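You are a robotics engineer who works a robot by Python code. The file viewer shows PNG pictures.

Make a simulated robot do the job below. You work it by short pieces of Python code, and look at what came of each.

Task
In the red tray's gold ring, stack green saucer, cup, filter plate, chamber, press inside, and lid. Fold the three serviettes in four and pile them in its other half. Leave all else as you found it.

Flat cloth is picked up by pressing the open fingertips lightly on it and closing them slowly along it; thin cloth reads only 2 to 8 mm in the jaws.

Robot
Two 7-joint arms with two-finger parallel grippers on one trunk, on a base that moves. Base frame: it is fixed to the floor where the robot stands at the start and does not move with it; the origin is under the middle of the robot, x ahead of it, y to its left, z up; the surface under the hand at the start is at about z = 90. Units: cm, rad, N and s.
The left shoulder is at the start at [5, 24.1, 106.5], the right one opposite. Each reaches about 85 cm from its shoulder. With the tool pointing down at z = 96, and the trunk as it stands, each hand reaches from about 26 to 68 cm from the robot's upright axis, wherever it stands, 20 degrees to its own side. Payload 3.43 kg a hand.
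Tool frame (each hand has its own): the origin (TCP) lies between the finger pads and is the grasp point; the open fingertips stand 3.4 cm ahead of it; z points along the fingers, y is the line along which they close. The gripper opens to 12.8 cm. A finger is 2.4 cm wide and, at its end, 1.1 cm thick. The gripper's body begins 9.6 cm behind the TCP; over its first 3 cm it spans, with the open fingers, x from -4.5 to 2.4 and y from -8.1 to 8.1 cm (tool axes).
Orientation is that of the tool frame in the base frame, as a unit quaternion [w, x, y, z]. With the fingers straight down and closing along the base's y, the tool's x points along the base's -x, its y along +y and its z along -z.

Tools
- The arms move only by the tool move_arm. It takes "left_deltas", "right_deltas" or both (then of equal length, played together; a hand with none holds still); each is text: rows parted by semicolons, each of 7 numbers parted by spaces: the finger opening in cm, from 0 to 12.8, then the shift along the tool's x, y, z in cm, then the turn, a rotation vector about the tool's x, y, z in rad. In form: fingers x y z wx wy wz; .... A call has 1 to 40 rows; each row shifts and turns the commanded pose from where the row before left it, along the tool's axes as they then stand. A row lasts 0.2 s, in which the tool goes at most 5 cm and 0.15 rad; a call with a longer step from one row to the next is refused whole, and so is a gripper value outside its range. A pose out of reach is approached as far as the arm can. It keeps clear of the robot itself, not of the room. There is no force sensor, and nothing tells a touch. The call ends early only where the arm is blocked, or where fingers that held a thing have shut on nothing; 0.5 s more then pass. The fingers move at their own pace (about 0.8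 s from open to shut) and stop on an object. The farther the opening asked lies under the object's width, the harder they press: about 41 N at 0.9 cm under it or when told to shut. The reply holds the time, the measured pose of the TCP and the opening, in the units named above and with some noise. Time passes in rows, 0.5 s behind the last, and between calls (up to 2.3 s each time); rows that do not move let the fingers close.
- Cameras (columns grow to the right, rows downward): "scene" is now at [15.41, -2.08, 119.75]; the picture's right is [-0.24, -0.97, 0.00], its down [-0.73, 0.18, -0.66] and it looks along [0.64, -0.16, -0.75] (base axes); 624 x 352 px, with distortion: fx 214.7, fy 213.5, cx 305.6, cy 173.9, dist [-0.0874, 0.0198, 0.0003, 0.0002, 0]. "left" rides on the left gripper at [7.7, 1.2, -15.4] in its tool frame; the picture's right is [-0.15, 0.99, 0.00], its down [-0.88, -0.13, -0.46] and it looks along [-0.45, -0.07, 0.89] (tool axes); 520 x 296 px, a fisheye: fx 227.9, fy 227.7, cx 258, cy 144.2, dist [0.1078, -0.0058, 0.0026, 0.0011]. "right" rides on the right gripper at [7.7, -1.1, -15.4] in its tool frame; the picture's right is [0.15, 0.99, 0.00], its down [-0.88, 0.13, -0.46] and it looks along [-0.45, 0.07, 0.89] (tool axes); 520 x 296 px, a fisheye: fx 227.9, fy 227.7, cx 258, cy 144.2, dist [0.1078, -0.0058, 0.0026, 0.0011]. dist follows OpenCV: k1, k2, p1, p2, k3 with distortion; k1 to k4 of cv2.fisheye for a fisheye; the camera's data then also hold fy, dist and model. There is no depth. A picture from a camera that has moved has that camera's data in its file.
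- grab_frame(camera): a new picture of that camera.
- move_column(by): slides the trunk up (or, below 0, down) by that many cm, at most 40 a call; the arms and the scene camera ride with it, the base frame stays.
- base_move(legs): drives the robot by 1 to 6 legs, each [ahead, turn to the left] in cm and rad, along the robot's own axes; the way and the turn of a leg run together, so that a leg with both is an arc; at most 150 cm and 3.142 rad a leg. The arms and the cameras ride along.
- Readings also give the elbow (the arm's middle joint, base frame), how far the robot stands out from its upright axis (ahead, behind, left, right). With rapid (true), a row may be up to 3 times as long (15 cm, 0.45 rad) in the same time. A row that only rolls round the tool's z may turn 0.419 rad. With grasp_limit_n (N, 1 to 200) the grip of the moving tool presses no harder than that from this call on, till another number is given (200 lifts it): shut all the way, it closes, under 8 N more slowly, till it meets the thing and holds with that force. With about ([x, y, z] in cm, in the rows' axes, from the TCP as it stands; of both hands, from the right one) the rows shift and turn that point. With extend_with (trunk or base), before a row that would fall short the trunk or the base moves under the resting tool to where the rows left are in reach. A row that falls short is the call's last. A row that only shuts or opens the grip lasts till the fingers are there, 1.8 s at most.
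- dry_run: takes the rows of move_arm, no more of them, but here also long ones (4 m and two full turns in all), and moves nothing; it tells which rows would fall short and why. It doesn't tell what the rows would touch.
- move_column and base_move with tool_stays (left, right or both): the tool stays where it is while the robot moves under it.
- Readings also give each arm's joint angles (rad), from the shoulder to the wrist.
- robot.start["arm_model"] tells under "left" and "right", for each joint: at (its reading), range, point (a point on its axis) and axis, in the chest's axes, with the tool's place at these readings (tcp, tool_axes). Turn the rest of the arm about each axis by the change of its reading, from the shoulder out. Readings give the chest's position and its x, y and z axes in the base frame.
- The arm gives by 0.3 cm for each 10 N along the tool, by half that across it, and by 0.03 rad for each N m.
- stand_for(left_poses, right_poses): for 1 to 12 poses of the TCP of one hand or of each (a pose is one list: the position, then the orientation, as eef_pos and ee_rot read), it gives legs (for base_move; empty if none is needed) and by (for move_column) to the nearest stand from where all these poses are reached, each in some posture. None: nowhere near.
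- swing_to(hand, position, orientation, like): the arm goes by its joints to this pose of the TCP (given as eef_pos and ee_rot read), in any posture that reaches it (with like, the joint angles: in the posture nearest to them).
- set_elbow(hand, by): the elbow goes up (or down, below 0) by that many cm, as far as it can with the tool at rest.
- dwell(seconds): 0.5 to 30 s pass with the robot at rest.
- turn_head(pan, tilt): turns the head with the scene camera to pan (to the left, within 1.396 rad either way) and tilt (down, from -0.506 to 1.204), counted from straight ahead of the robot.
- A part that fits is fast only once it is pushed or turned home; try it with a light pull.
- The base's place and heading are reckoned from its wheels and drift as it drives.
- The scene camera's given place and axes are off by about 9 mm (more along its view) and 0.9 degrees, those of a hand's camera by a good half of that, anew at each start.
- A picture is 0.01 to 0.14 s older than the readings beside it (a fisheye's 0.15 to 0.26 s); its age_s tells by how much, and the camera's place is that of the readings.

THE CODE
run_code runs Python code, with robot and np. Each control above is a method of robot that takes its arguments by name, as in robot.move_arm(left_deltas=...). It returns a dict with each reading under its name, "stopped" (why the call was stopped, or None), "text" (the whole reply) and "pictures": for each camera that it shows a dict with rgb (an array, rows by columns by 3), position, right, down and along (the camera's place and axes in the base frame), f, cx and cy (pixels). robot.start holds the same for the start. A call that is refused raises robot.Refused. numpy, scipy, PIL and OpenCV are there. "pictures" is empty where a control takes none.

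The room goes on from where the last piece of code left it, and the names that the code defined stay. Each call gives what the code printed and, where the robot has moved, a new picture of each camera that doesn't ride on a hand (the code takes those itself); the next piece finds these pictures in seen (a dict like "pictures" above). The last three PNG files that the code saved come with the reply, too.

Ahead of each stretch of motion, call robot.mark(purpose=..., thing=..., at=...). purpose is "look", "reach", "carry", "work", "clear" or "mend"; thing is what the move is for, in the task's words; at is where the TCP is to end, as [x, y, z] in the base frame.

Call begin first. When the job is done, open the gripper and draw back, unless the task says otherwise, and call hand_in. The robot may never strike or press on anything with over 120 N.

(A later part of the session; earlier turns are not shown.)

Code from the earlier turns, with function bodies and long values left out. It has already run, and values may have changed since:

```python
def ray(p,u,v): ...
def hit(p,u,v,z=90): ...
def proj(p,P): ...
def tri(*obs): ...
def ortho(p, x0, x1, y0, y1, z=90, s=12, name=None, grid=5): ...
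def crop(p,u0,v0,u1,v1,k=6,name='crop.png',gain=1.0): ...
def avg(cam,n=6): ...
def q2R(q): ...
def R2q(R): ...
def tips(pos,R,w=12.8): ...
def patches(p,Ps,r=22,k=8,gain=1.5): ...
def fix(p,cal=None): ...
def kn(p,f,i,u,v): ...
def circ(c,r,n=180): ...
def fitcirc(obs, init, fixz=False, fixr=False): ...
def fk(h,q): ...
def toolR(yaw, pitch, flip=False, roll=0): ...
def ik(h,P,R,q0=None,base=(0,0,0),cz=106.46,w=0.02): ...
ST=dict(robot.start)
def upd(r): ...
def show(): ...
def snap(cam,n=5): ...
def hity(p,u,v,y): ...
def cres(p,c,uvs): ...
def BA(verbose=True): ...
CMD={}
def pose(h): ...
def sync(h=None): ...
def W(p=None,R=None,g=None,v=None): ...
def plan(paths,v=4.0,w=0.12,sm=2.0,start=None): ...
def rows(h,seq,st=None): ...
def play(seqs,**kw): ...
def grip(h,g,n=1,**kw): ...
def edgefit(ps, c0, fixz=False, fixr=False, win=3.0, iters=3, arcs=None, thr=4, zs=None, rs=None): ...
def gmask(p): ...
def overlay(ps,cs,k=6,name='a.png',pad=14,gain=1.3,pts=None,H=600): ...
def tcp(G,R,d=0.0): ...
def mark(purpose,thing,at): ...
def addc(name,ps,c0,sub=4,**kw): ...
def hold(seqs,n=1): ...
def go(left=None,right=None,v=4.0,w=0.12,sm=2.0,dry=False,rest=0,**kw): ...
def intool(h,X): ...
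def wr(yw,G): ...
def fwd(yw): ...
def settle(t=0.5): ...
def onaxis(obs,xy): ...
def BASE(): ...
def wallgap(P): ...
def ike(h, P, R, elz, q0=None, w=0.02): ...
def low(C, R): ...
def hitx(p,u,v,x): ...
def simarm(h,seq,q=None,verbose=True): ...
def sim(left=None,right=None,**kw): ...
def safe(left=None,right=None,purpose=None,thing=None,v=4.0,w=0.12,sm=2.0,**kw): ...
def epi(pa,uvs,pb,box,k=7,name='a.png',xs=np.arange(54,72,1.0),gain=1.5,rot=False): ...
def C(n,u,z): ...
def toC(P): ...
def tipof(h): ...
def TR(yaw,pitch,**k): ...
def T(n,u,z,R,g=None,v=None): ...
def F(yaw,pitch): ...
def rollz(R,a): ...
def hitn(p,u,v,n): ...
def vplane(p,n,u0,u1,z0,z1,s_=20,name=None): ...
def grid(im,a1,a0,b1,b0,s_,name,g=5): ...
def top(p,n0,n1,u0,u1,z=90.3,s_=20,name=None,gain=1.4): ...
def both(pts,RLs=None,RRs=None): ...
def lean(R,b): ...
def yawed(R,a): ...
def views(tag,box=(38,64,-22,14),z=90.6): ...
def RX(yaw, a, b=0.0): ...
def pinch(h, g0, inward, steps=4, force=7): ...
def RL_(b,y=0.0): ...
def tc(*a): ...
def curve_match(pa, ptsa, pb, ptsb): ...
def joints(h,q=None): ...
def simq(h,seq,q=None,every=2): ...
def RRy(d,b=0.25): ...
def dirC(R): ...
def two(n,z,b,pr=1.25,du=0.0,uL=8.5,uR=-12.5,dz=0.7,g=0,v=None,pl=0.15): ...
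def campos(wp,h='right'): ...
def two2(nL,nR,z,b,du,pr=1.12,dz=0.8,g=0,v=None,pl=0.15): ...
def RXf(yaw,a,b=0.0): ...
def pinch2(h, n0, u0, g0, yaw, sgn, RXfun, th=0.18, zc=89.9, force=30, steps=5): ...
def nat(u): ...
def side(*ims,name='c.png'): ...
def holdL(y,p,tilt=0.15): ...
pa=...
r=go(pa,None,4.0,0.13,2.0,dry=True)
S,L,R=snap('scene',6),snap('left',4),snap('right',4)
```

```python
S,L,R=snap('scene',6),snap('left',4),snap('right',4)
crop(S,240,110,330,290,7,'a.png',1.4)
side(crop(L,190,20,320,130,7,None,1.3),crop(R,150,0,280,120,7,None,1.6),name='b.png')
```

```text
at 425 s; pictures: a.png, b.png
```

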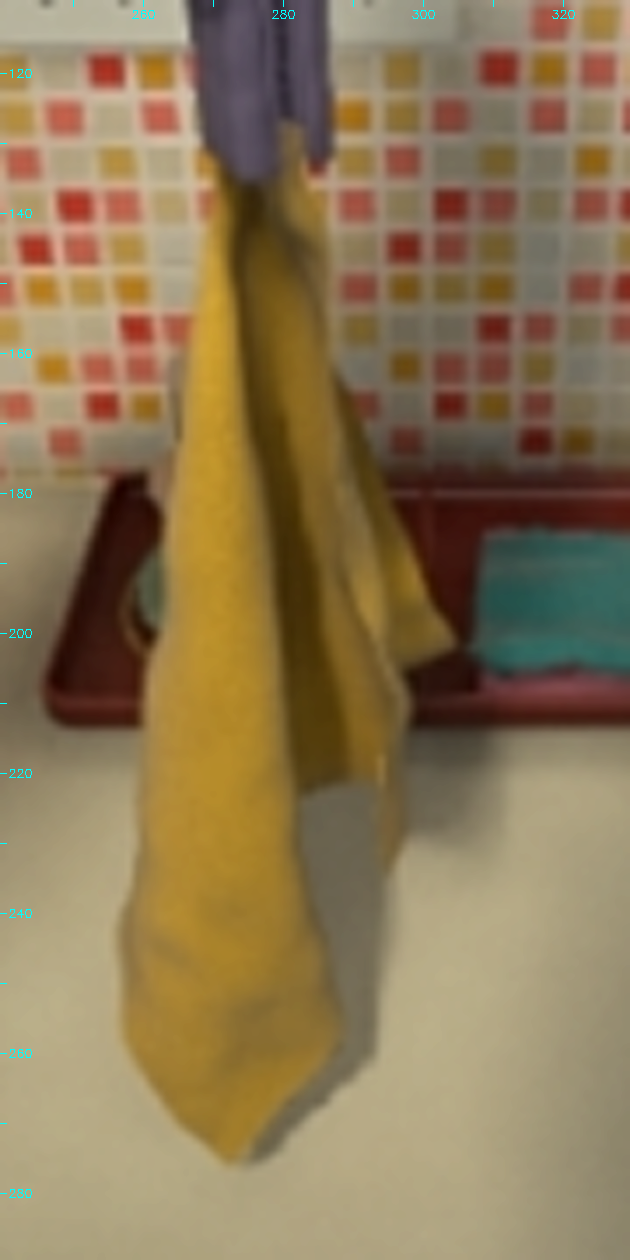

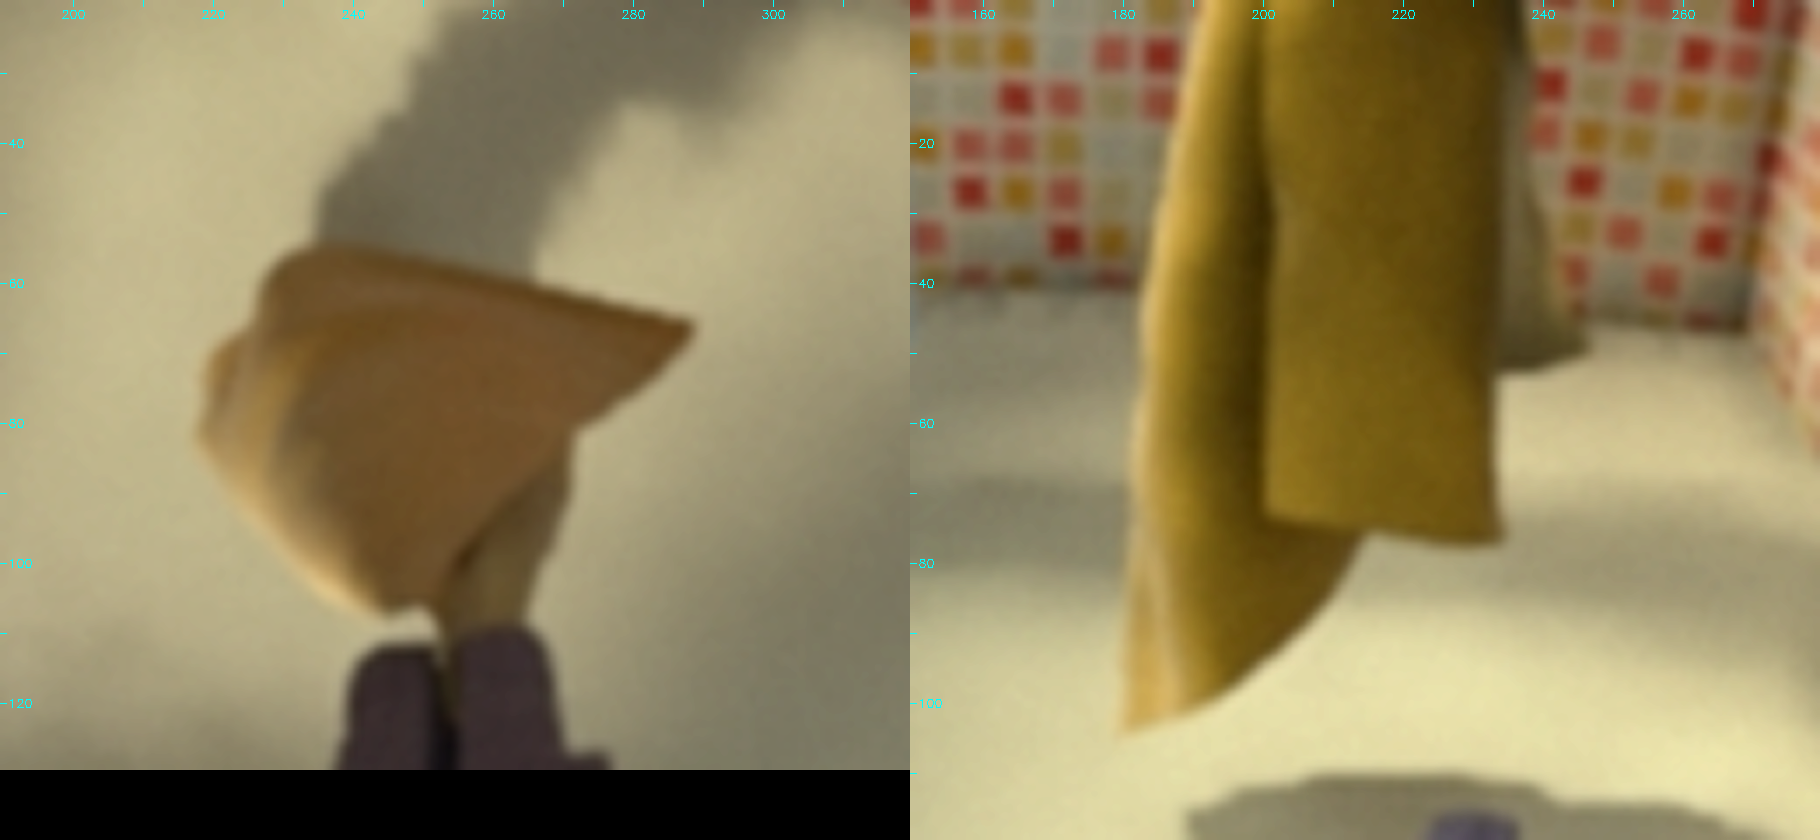

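```python
X,res=tri((S,304.5,202),(L,289,66),(R,246.5,49.5));E=toC(X);print('E',E.round(1),res)
X,res=tri((S,294.5,234),(R,234.5,77));print('E2',toC(X).round(1),res)
X,res=tri((S,273,276),(R,180,104));print('low',toC(X).round(1),res)
for px in [(289,66),(275,62.5),(260,59),(245,55.5),(235,54.5),(228,59),(226,66)]:
    print(px,toC(hit(L,*px,E[2]-0.3)).round(1),toC(hit(L,*px,E[2]-1.5)).round(1))
print('top edge')
print(curve_match(L,[(285,70),(280,75),(272,81),(262,91),(255,99)],S,[(304.5,202),(300,192),(294,178),(288,164),(285,150),(281,138)]))
print(toC(campos('left')) if callable(campos) else '')
```

```text
E [ 55.9  -1.4 106.2] [0.04, 0.09, 0.07]
E2 [53.9  1.5 99.6] [1.54, 1.54]
low [45.4  6.2 92.5] [0.19, 0.19]
(289, 66) [ 56.   -1.5 105.9] [ 56.   -1.7 104.7]
(275, 62.5) [ 55.6   1.  105.9] [ 55.6   0.9 104.7]
(260, 59) [ 55.1   3.6 105.9] [ 55.1   3.6 104.7]
(245, 55.5) [ 54.7   6.2 105.9] [ 54.6   6.2 104.7]
(235, 54.5) [ 54.2   7.8 105.9] [ 54.1   7.9 104.7]
(228, 59) [ 53.    8.7 105.9] [ 53.    8.7 104.7]
(226, 66) [ 51.8   8.6 105.9] [ 51.7   8.6 104.7]
top edge
(285, 70) [ 55.2  -0.5 109.2] 0.0 [301. 194.]
(280, 75) [ 54.3   0.6 113.2] 0.0 [295. 181.]
(272, 81) [ 53.8   2.6 121.5] 0.0 [284. 148.]
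(262, 91) [ 52.7   3.2 123.8] 0.24 [281. 138.]
(255, 99) [ 51.8   3.3 124.2] 0.47 [281. 138.]
None
Traceback (most recent call last):
  File "code184", line 8, in <module>
    print(toC(campos('left')) if callable(campos) else '')
              ~~~~~~^^^^^^^^
  File "code144", line 10, in campos
    def campos(wp,h='right'): return toC(wp['p']+wp['R']@np.array([10.5,-1.1 if h=='right' else 1.2,-15.4]))
                                         ~~^^^^^
TypeError: string indices must be integers, not 'str'
at 425 s; pictures: none, as the robot has not moved
```

```python
for s_ in [(294.5,234),(294,221),(298,212),(282,223)]:
    for r_ in [(234.5,77),(200.5,73),(214,76)]:
        X,res=tri((S,*s_),(R,*r_));print(s_,r_,toC(X).round(1),res,proj(L,[X]).round(0))
print(np.round(ST['right_joint angles'],2))
for y,p in [(1.72,1.4),(1.6,1.4),(1.72,1.25)]:
    pa=[T(56.6,-7,107.7,F(y,p),3.3)]
    print(y,p);simq('right',plan({'right':pa})['right'],every=9)
```

```text
(294.5, 234) (234.5, 77) [53.9  1.5 99.6] [1.54, 1.54] [[266.  68.]]
(294.5, 234) (200.5, 73) [ 49.9   0.9 101.5] [0.19, 0.19] [[261.  89.]]
(294.5, 234) (214, 76) [ 51.5   1.2 100.6] [0.4, 0.4] [[263.  80.]]
(294, 221) (234.5, 77) [ 54.9   1.3 100.9] [0.01, 0.01] [[269.  64.]]
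(294, 221) (200.5, 73) [ 50.8   0.6 102.9] [1.58, 1.58] [[265.  86.]]
(294, 221) (214, 76) [ 52.5   0.8 101.9] [1.06, 1.06] [[267.  77.]]
(298, 212) (234.5, 77) [ 55.4   0.  102.2] [0.95, 0.95] [[277.  65.]]
(298, 212) (200.5, 73) [ 51.4  -0.6 104.1] [2.39, 2.39] [[273.  87.]]
(298, 212) (214, 76) [ 53.   -0.4 103.2] [1.91, 1.91] [[274.  78.]]
(282, 223) (234.5, 77) [55.3  4.3 99.7] [0.14, 0.14] [[255.  55.]]
(282, 223) (200.5, 73) [ 50.8   3.3 101.9] [1.83, 1.83] [[252.  80.]]
(282, 223) (214, 76) [ 52.6   3.7 100.8] [1.27, 1.27] [[253.  70.]]
[ 1.14  0.97 -1.33  1.29 -0.35  1.07 -1.66]
1.72 1.4
0 [ 1.15  0.95 -1.33  1.26 -0.35  1.1  -1.66] el [ 23. -48. 115.] clear 19.7 err 0.0
4 [ 1.29  0.57 -1.35  0.84 -0.38  1.44 -1.66] el [ 31. -39. 116.] clear 22.3 err 0.0
1.6 1.4
0 [ 1.15  0.96 -1.33  1.28 -0.35  1.09 -1.66] el [ 23. -48. 115.] clear 19.7 err 0.0
4 [ 1.25  0.7  -1.34  1.09 -0.37  1.22 -1.61] el [ 29. -43. 116.] clear 22.3 err 0.0
1.72 1.25
0 [ 1.16  0.95 -1.34  1.27 -0.37  1.1  -1.65] el [ 23. -48. 116.] clear 20.1 err 0.0
4 [ 1.38  0.59 -1.41  0.92 -0.48  1.39 -1.57] el [ 31. -40. 118.] clear 26.2 err 0.0
at 425 s; pictures: none, as the robot has not moved
```

```python
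Rg=F(1.70,1.48);d=dirC(Rg);Gt=np.array([55.35,0.9,107.6]);pre=Gt-d*6.5
print(safe(None,[T(*pre,Rg,3.3)],'reach','yellow serviette',v=3.5,w=0.12,sm=1.5,rest=1))
settle(0.5)
S,R=snap('scene',6),snap('right',4)
crop(S,250,140,370,250,8,'a.png',1.4)
crop(R,180,20,340,170,6,'b.png',1.6)
print(proj(R,[C(*E)]),proj(S,[C(*E)]))
```

```text
right maxerr 0.02 gap min 94.9 end 94.9 elbow [ 32. -45. 115.] q [ 1.24  0.58 -1.33  0.91 -0.32  1.38 -1.68] margins [1.72 0.98 1.23 0.87 2.52 0.63 1.33]
5 rows: every row is in reach
right n 6 at [ 62.14 -17.94 108.45] err [ 0.09  0.04 -0.05] rot err 0.004 w 3.46 elbow [32.4, -44.5, 114.5]
True
[[256.38823714 129.39585199]] [[304.59603899 201.85996913]]
at 427 s; pictures: scene, a.png, b.png
```

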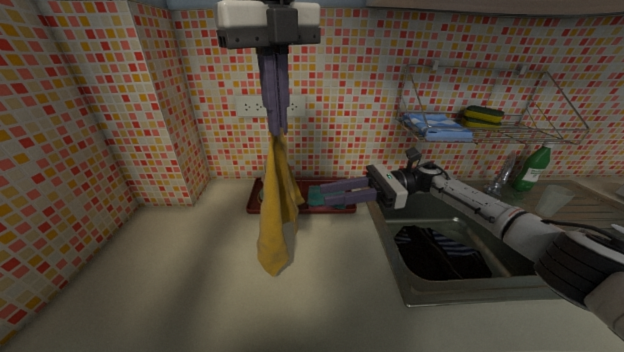

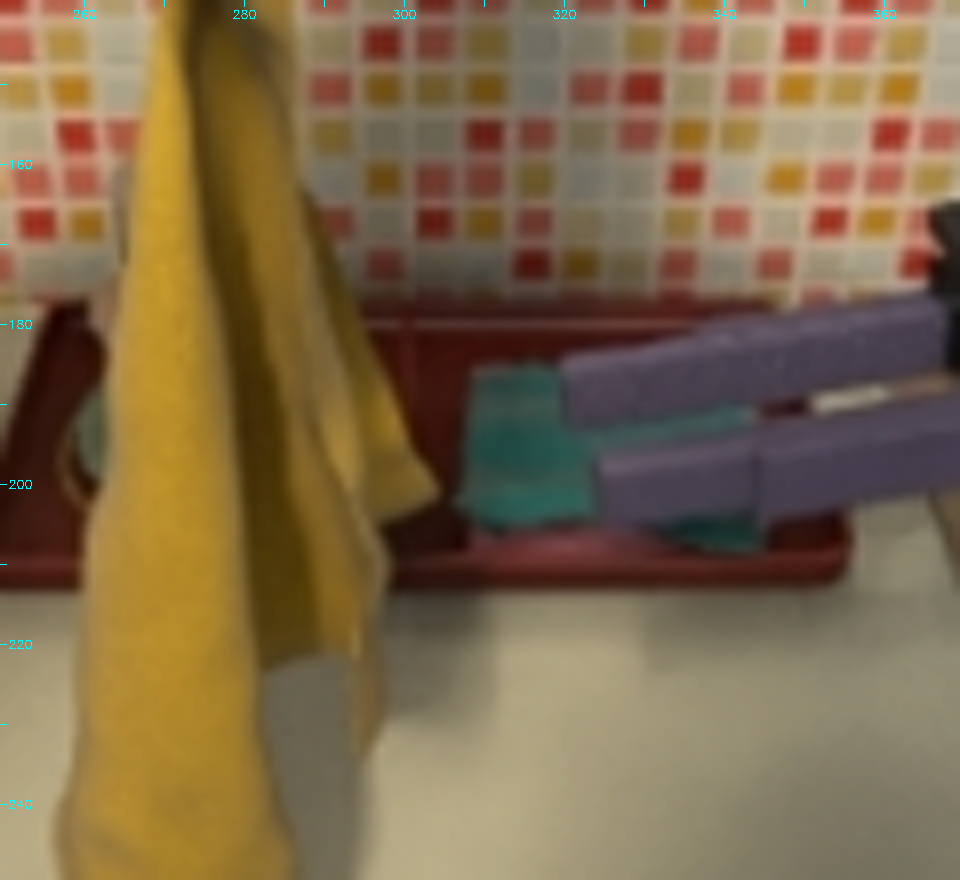

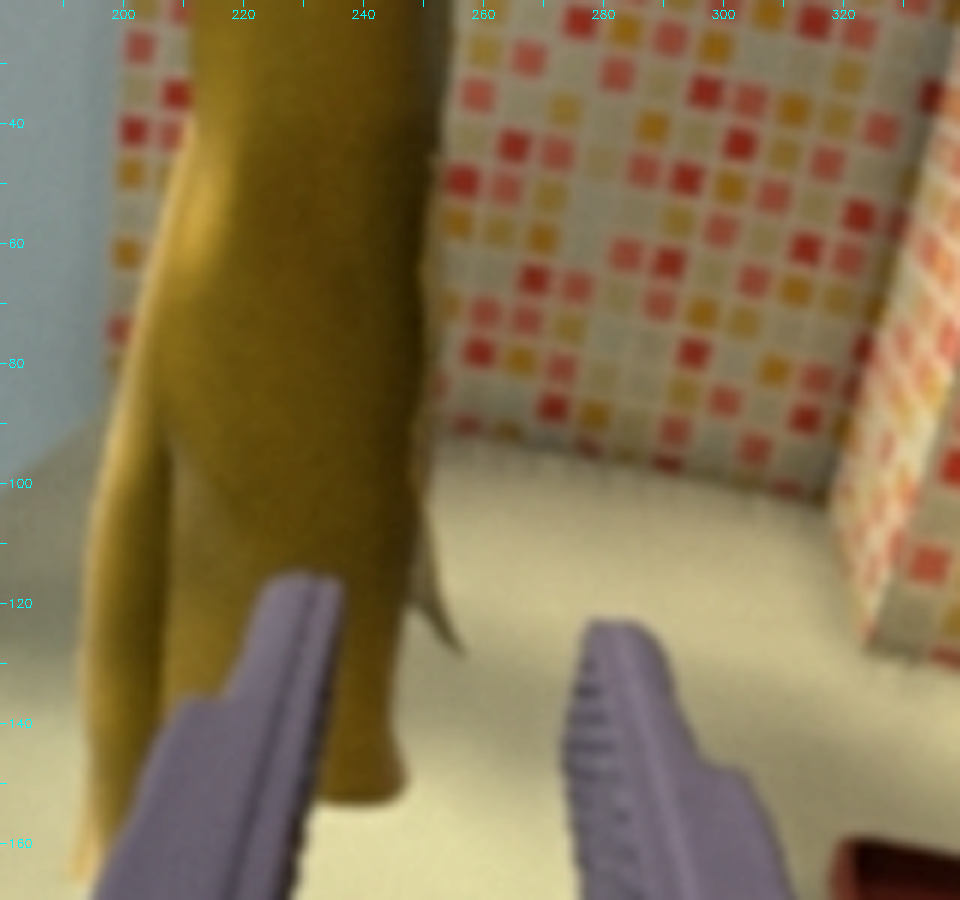

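```python
Gt=np.array([55.6,0.55,107.5])
mark('reach','yellow serviette',tcp(C(*Gt),Rg))
go(right=[T(*Gt,Rg,3.0,2.2)],sm=1.5,rest=0)
grip('right',0,2,grasp_limit_n=25)
print(ST['right_width'])
S,L,R=snap('scene',5),snap('left',3),snap('right',4)
crop(S,250,140,370,250,8,'a.png',1.4)
side(crop(R,180,20,340,170,6,None,1.6),crop(L,200,20,350,130,6,None,1.3),name='b.png')
```

```text
right n 5 at [ 62.39 -11.91 107.73] err [ 0.11 -0.02 -0.08] rot err 0.004 w 2.96 elbow [33.4, -42.8, 113.9]
right n 2 at [ 62.38 -11.89 107.72] err [ 0.1  -0.   -0.09] rot err 0.004 w 0.15 elbow [33.4, -42.8, 113.9]
0.15
at 430 s; pictures: scene, a.png, b.png
```

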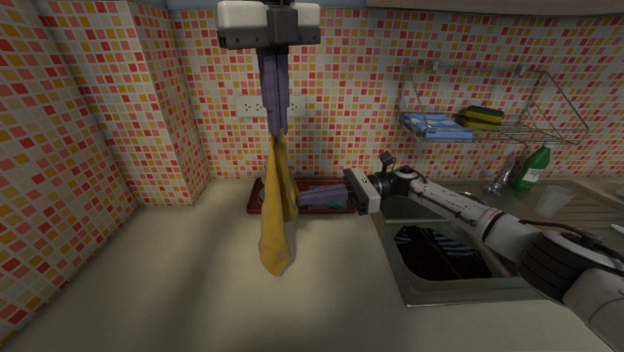

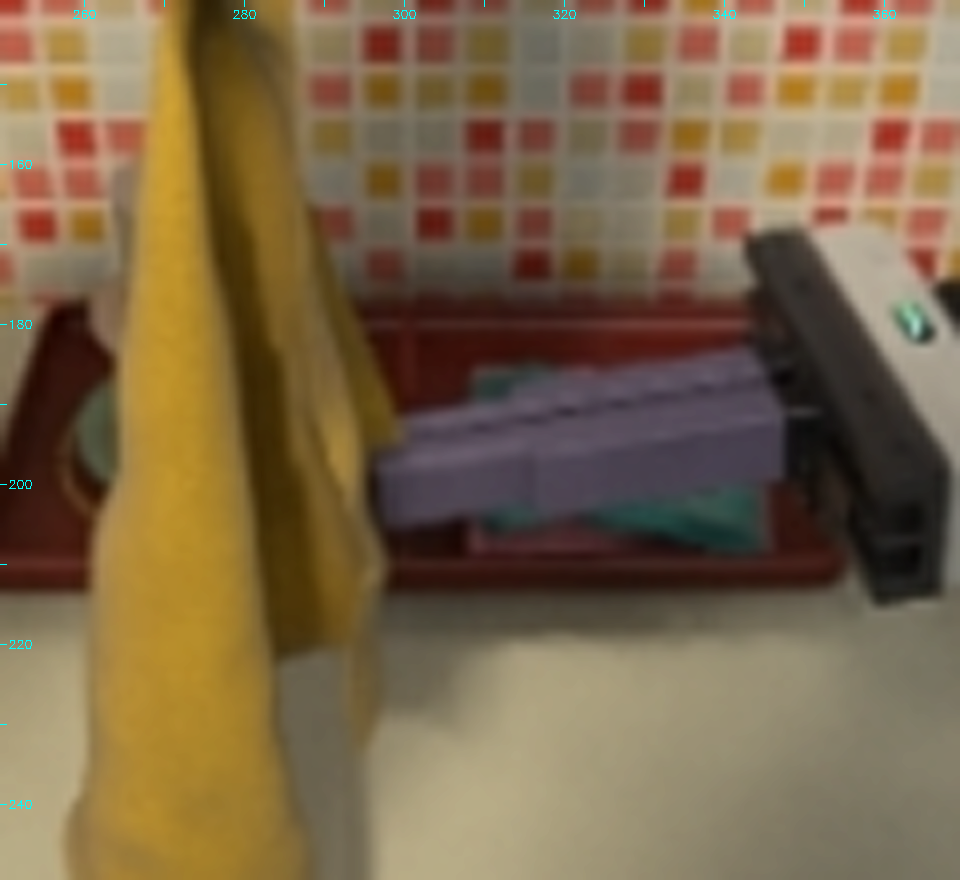

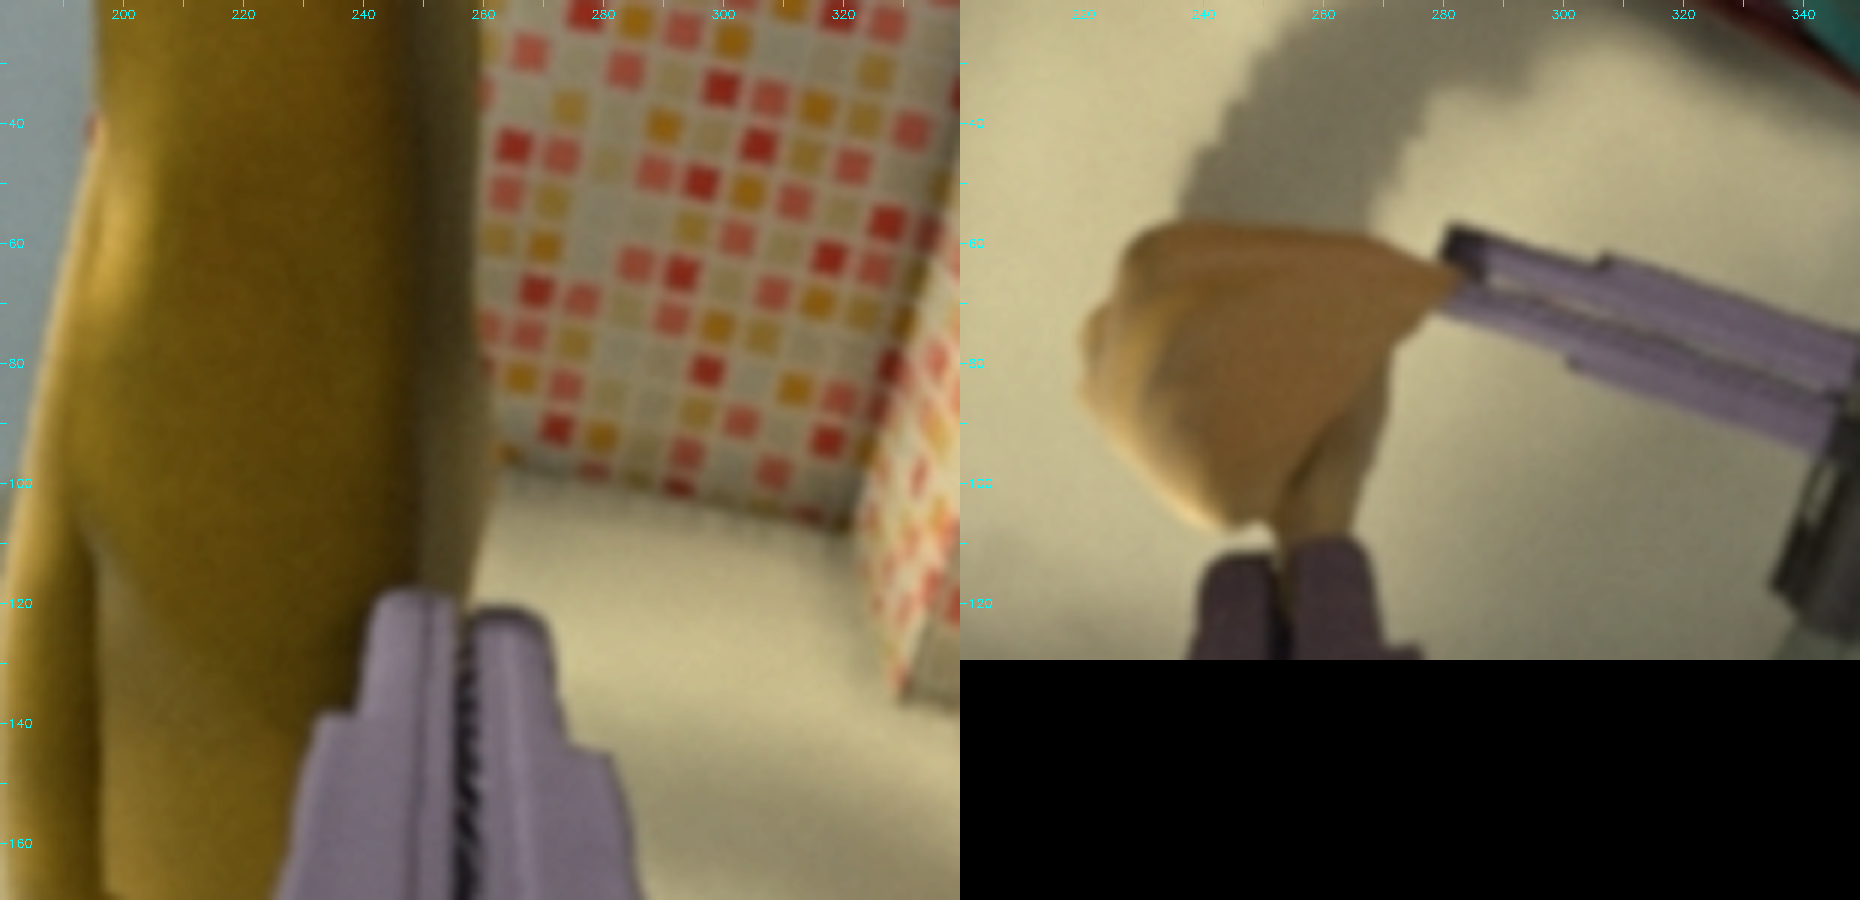

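```python
def twoF(nL,nR,z,b,du=0.0,pl=0.15,pr=0.3,dz=0.7,g=0,v=None,uL=8.5,uR=-12.5):
    return T(nL,uL+du,z-dz,lean(F(-1.52,pl),b),g,v),T(nR,uR+du,z,lean(F(1.52,pr),b),g,v)
e=twoF(61,61,119.5,0.3)
pl_=[T(53,5,126,lean(TR(3.0,0),0.12)),T(57,7.3,123.5,lean(TR(2.3,-0.08),0.2)),e[0]]
pr_=[T(56.5,-5,110.5,F(1.62,1.15)),T(58.5,-10,115.3,lean(F(1.55,0.7),0.12)),e[1]]
sq=plan({'left':pl_,'right':pr_},3.5,0.13,2.0)
print([round(float(np.linalg.norm((a[0]+3.4*a[1][:,2])-(b[0]+3.4*b[1][:,2]))),1) for a,b in zip(sq['left'],sq['right'])])
print([round(float(np.linalg.norm(campos({'p':a[0],'R':a[1]},'left')-campos({'p':b[0],'R':b[1]},'right'))),1) for a,b in zip(sq['left'],sq['right'])])
for h in sq: simq(h,sq[h],every=5)
print(sim(pl_,pr_,v=3.5,w=0.13,sm=2.0));r=go(pl_,pr_,3.5,0.13,2.0,dry=True)
```

```text
[19.4, 19.1, 18.8, 18.6, 18.6, 18.6, 18.6, 18.4, 18.2, 18.3, 18.6, 18.9, 19.1, 19.2, 19.5, 19.8, 20.3, 20.8, 21.0]
[35.4, 34.4, 32.9, 31.5, 30.0, 28.5, 26.7, 24.6, 22.4, 20.4, 18.5, 16.7, 14.9, 13.1, 11.5, 10.2, 9.4, 9.1, 9.0]
0 [ 2.34  0.04 -1.92  0.93 -0.85  1.76  1.35] el [ 28.  24. 144.] clear 54.2 err 0.0
5 [ 2.29  0.06 -1.86  0.88 -0.96  1.78  0.73] el [ 29.  24. 143.] clear 53.0 err 0.0
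10 [ 2.24  0.19 -1.81  1.02 -1.1   1.64  0.14] el [ 29.  28. 142.] clear 51.8 err 0.0
15 [ 2.14  0.3  -1.77  1.12 -1.21  1.5  -0.48] el [ 31.  31. 139.] clear 48.9 err 0.0
18 [ 2.09  0.33 -1.75  1.13 -1.24  1.45 -0.75] el [ 31.  32. 137.] clear 47.5 err 0.0
0 [ 1.23  0.52 -1.34  1.   -0.36  1.23 -1.64] el [ 31. -38. 114.] clear 20.5 err 0.0
5 [ 1.46  0.67 -1.45  1.16 -0.52  1.17 -1.39] el [ 30. -42. 120.] clear 30.3 err 0.0
10 [ 1.77  0.68 -1.61  1.22 -0.79  1.23 -1.12] el [ 30. -42. 128.] clear 38.1 err 0.0
15 [ 2.02  0.57 -1.73  1.22 -1.03  1.32 -0.93] el [ 30. -39. 135.] clear 44.6 err 0.0
18 [ 2.1   0.51 -1.78  1.21 -1.12  1.36 -0.88] el [ 29. -38. 137.] clear 46.8 err 0.0
left maxerr 0.03 gap min 23.2 end 23.2 elbow [ 42.  26. 137.] q [ 2.09  0.33 -1.75  1.13 -1.24  1.45 -0.75] margins [0.63 0.45 0.65 0.84 1.62 0.23 1.65]
right maxerr 0.01 gap min 93.1 end 93.1 elbow [ 31. -43. 137.] q [ 2.1   0.51 -1.78  1.21 -1.12  1.36 -0.88] margins [0.87 0.91 0.78 0.96 1.74 0.65 1.36]
True
19 rows: every row is in reach
at 430 s; pictures: scene
```

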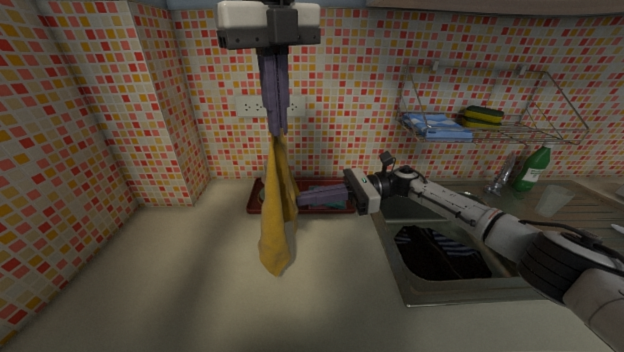

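```python
print(safe(pl_,pr_,'work','yellow serviette',v=3.5,w=0.13,sm=2.0,rest=2))
S,L,R=snap('scene',5),snap('left',3),snap('right',3)
crop(S,220,90,420,280,6,'a.png',1.4)
side(crop(L,0,0,520,296,2,None,1.3),crop(R,0,0,520,296,2,None,1.3),name='b.png')
```

```text
left maxerr 0.03 gap min 23.2 end 23.2 elbow [ 42.  26. 137.] q [ 2.09  0.33 -1.75  1.13 -1.24  1.45 -0.75] margins [0.63 0.45 0.65 0.84 1.62 0.23 1.65]
right maxerr 0.01 gap min 93.1 end 93.1 elbow [ 31. -43. 137.] q [ 2.1   0.51 -1.78  1.21 -1.12  1.36 -0.88] margins [0.87 0.91 0.78 0.96 1.74 0.65 1.36]
19 rows: every row is in reach
left n 21 at [ 67.9   -0.54 122.01] err [0.13 0.17 0.01] rot err 0.006 w 0.15 elbow [42.3, 26.2, 137.7]
right n 21 at [ 64.79 -23.04 122.51] err [ 0.02 -0.02 -0.08] rot err 0.007 w 0.19 elbow [31.3, -42.7, 136.6]
True
at 436 s; pictures: scene, a.png, b.png
```

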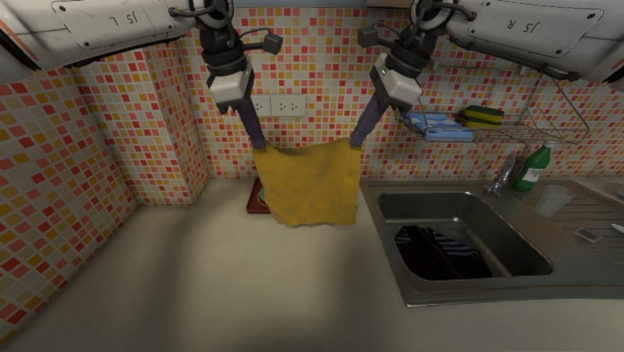

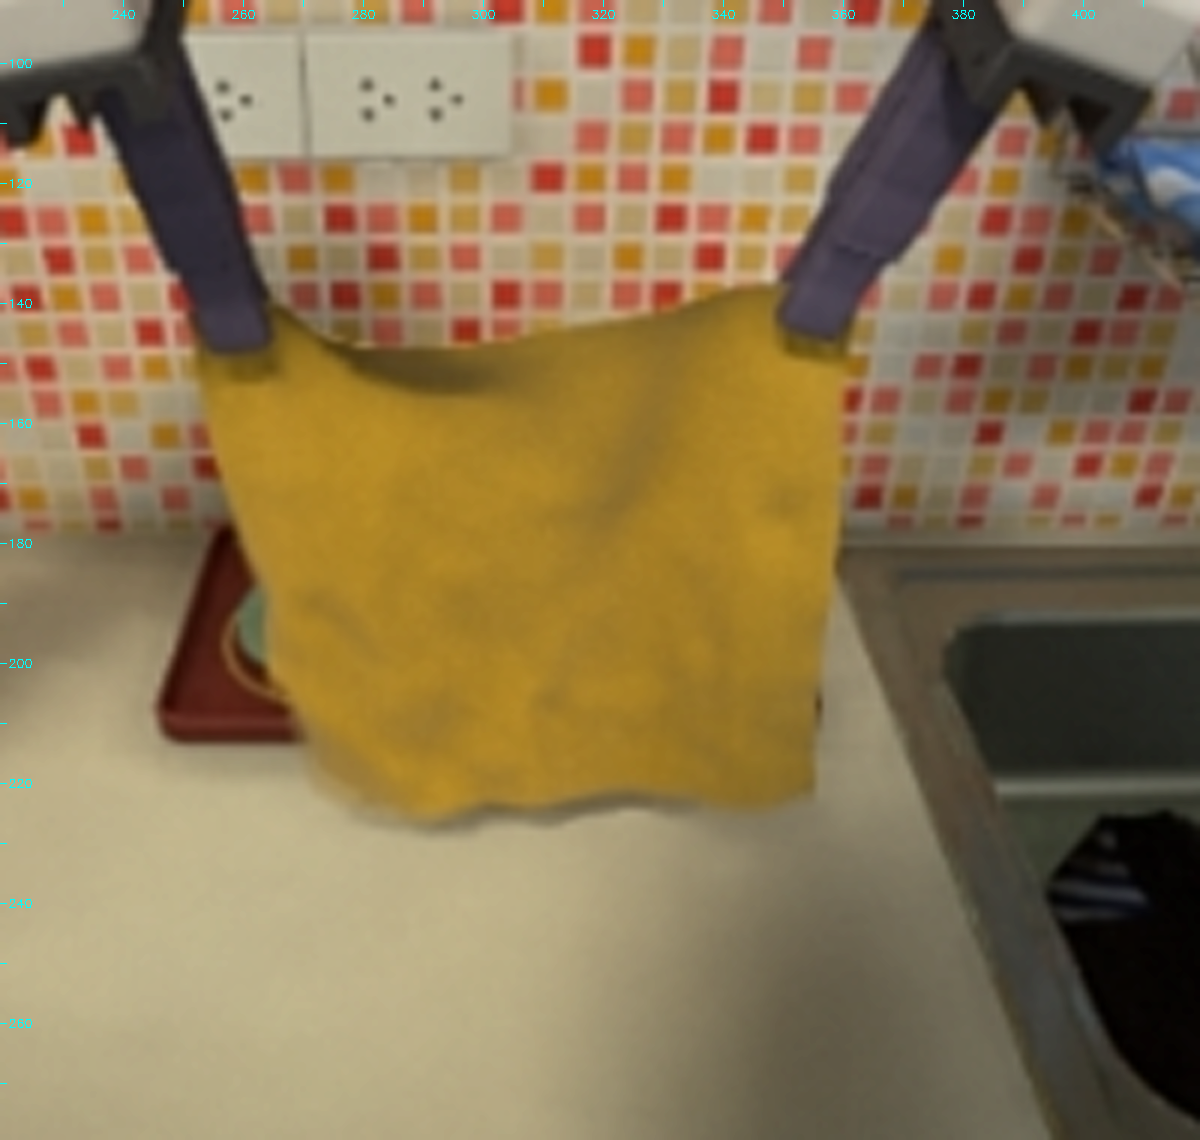

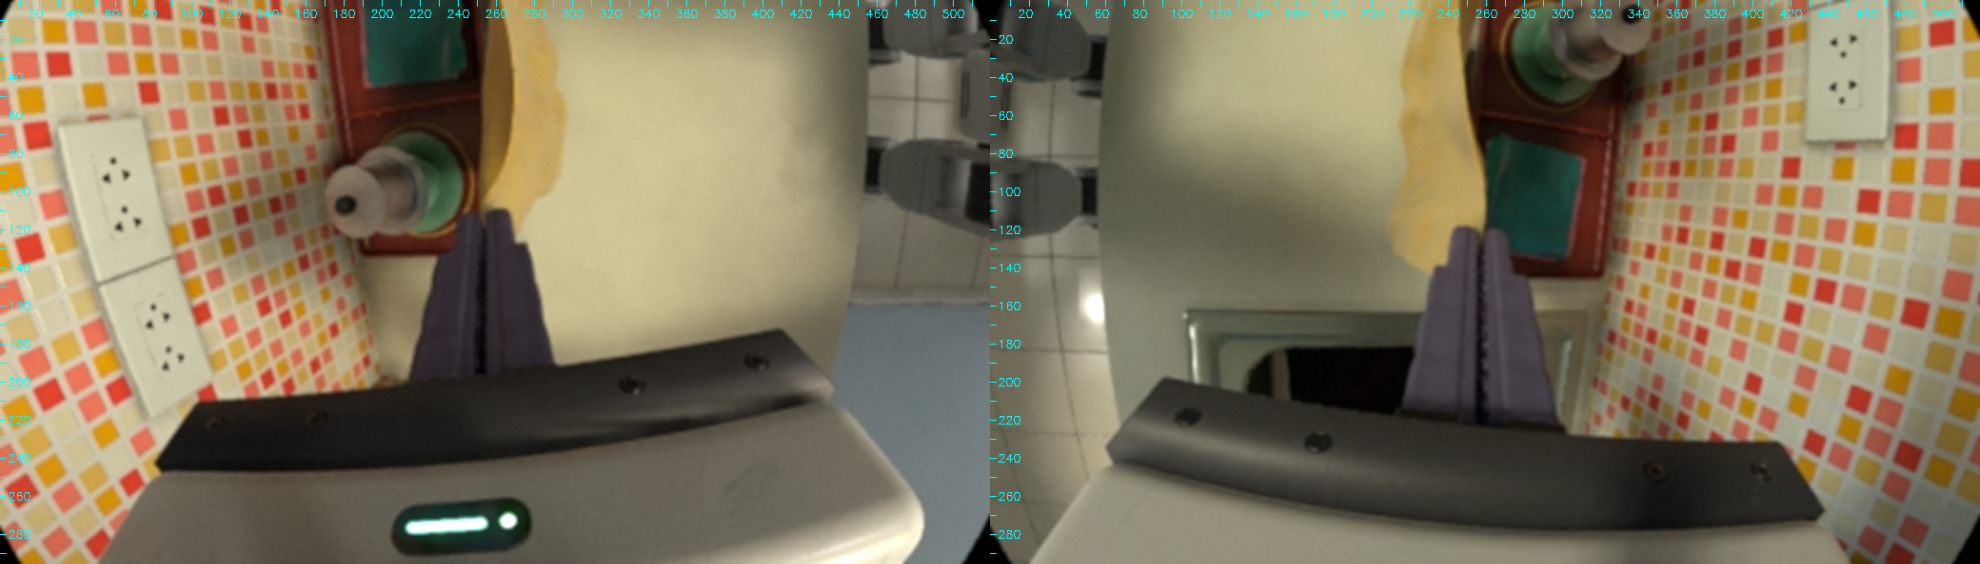

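```python
S,L,R=snap('scene',6),snap('left',3),snap('right',3)
crop(S,240,125,380,245,9,'a.png',1.4)
side(crop(L,200,0,340,150,6,None,1.2),crop(R,180,0,320,160,6,None,1.2),name='b.png')
for h in ('left','right'): print(h,toC(tipof(h)).round(1),proj(S,[tipof(h)]).round(1))
```

```text
left [ 61.1   8.7 118.8] [[260.3 144.3]]
right [ 61.  -12.5 119.4] [[353.7 141.9]]
at 437 s; pictures: a.png, b.png
```

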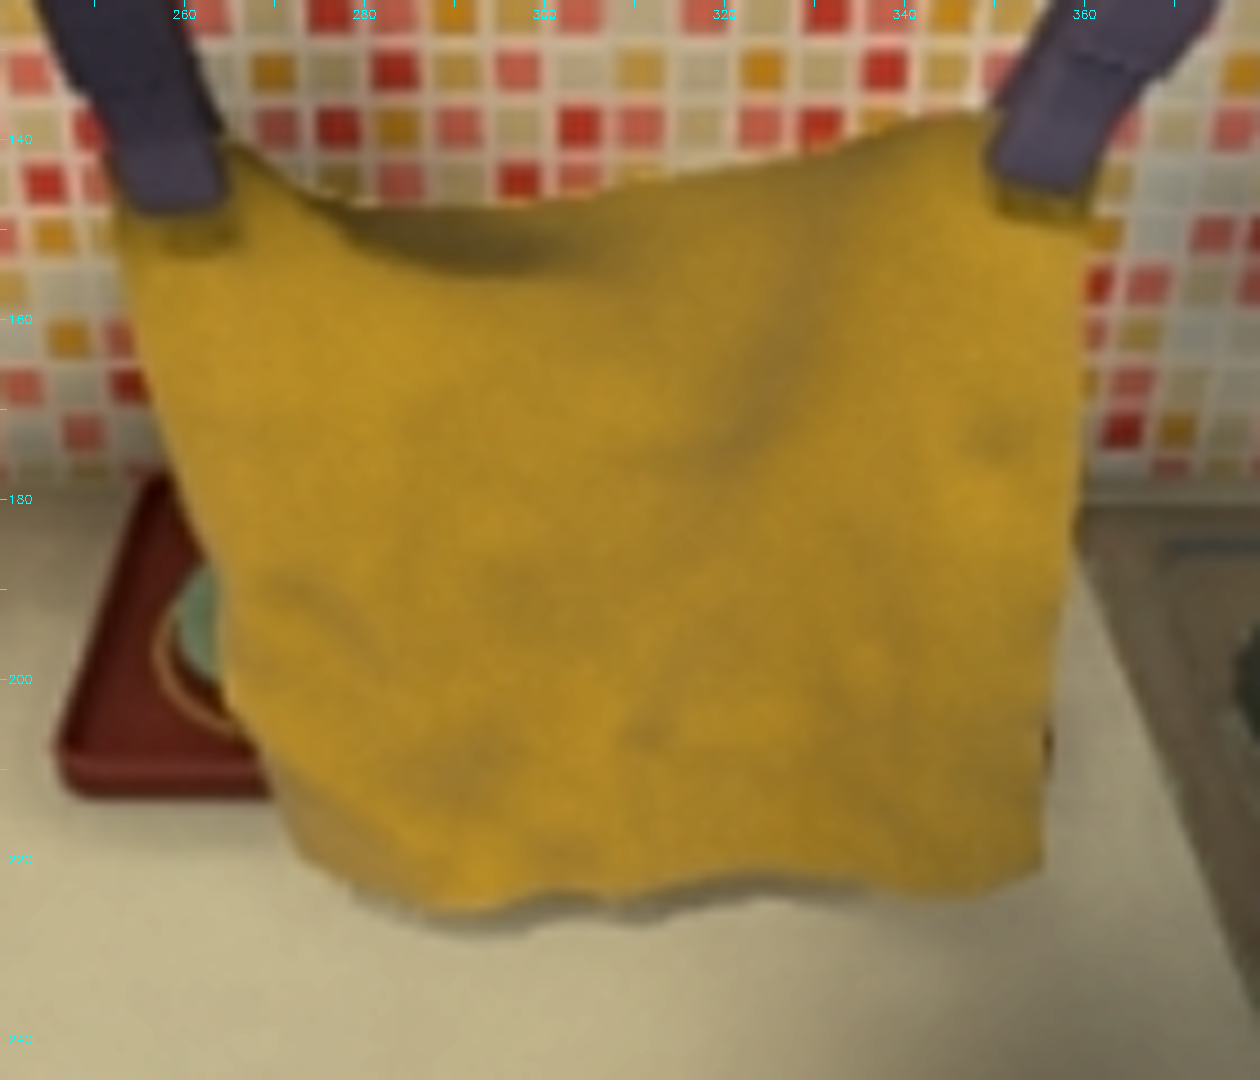

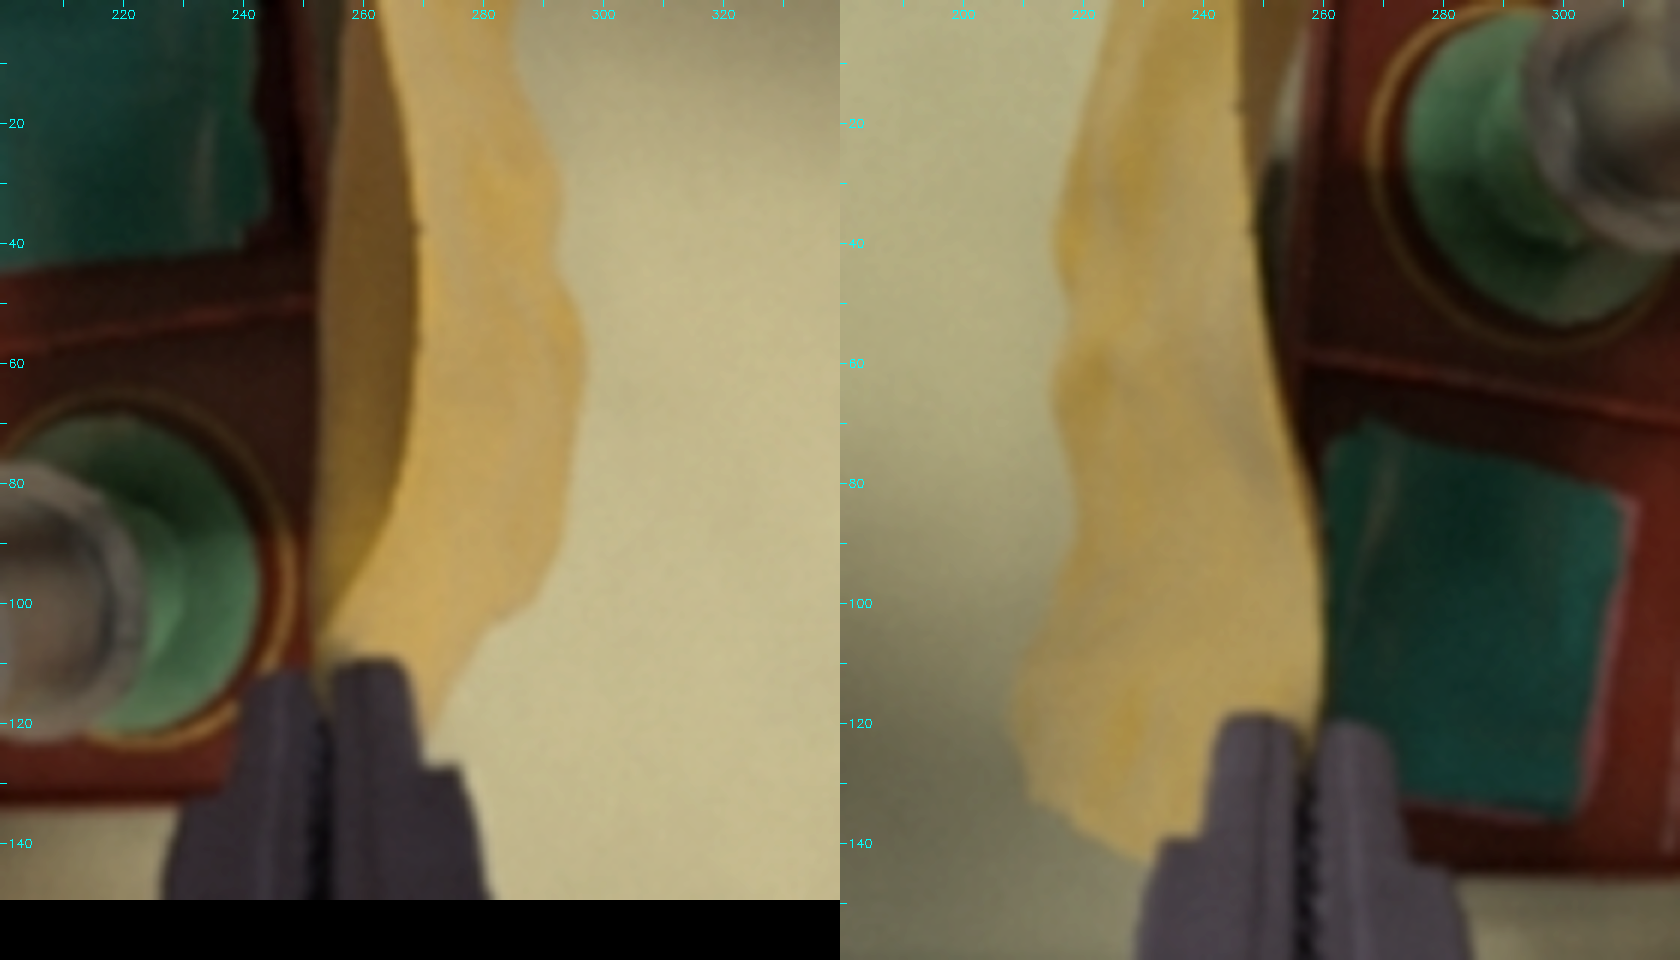

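```python
X,res=tri((S,355.3,221),(R,211.5,133));print('BR',toC(X).round(1),res)
X,res=tri((S,273,220),(L,281,104));print('BL',toC(X).round(1),res)
for px in [(273,220),(278,223),(290,226),(252,148),(264,200),(264,140),(349,137),(361,150),(355.3,221),(359.5,180)]: print(px,hitn(S,*px,61.3).round(1))
```

```text
BR [ 60.8 -16.   94.8] [0.03, 0.03]
BL [64.7  9.9 91.8] [1.59, 1.59]
(273, 220) [61.3  7.7 95. ]
(278, 223) [61.3  6.3 93.8]
(290, 226) [61.3  2.9 92.5]
(252, 148) [ 61.3  10.7 117.8]
(264, 200) [ 61.3   9.5 102.4]
(264, 140) [ 61.3   7.8 119.8]
(349, 137) [ 61.3 -11.4 120.5]
(361, 150) [ 61.3 -14.6 117.2]
(355.3, 221) [ 61.3 -16.2  94.3]
(359.5, 180) [ 61.3 -15.4 108.8]
at 437 s; pictures: none, as the robot has not moved
```

```python
ws=[twoF(62.5,62.5,117.5,0.3,0.5,dz=-0.2),twoF(60,60,114,0.3,1.0,dz=-0.2),twoF(49.5,49.5,105,0.2,0.5,dz=0),twoF(36.5,36.5,96.3,0.1,0.0,dz=0.2)]
pl_=[w_[0] for w_ in ws];pr_=[w_[1] for w_ in ws]
sq=plan({'left':pl_,'right':pr_},2.6,0.12,2.0)
for h in sq: simq(h,sq[h],every=6)
ok=safe(pl_,pr_,'work','yellow serviette',v=2.6,w=0.12,sm=2.0,rest=1);print(ok)
if ok:
    upd(robot.turn_head(pan=0,tilt=0.88))
    S,L,R=views('y',(30,66,-22,16))
```

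```text
0 [ 2.09  0.32 -1.79  1.11 -1.21  1.43 -0.76] el [ 31.  32. 138.] clear 47.6 err 0.0
6 [ 2.05  0.52 -1.86  1.63 -1.3   1.26 -0.48] el [ 30.  38. 135.] clear 44.3 err 0.0
12 [ 2.    0.62 -1.96  2.09 -1.44  1.12 -0.13] el [ 29.  41. 133.] clear 35.5 err 0.0
15 [ 1.97  0.62 -2.01  2.21 -1.52  1.07  0.01] el [ 30.  41. 132.] clear 32.6 err 0.0
0 [ 2.08  0.5  -1.77  1.19 -1.13  1.35 -0.88] el [ 30. -37. 136.] clear 46.3 err 0.0
6 [ 2.03  0.7  -1.87  1.69 -1.24  1.16 -0.62] el [ 28. -43. 133.] clear 43.3 err 0.0
12 [ 1.99  0.89 -1.99  2.16 -1.43  1.02 -0.33] el [ 25. -47. 131.] clear 34.7 err 0.0
15 [ 1.96  0.93 -2.05  2.29 -1.53  0.98 -0.22] el [ 24. -48. 130.] clear 31.9 err 0.0
left maxerr 0.02 gap min 14.7 end 14.8 elbow [ 42.  35. 132.] q [ 1.97  0.62 -2.01  2.21 -1.52  1.07  0.01] margins [0.87 0.72 0.56 0.3  1.34 0.58 2.24]
right maxerr 0.01 gap min 92.8 end 103.3 elbow [ 24. -52. 130.] q [ 1.96  0.93 -2.05  2.29 -1.53  0.98 -0.22] margins [0.88 0.91 0.52 0.22 1.33 0.65 2.12]
16 rows: every row is in reach
left n 17 at [44.12  2.44 99.58] err [-0.02 -0.04  0.14] rot err 0.005 w 0.15 elbow [41.9, 34.9, 132.2]
right n 17 at [ 41.14 -19.8   99.52] err [ 0.02  0.03 -0.01] rot err 0.005 w 0.19 elbow [24.4, -52.1, 130.0]
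True
at 442 s; pictures: scene, a.png, b.png, c.png
```

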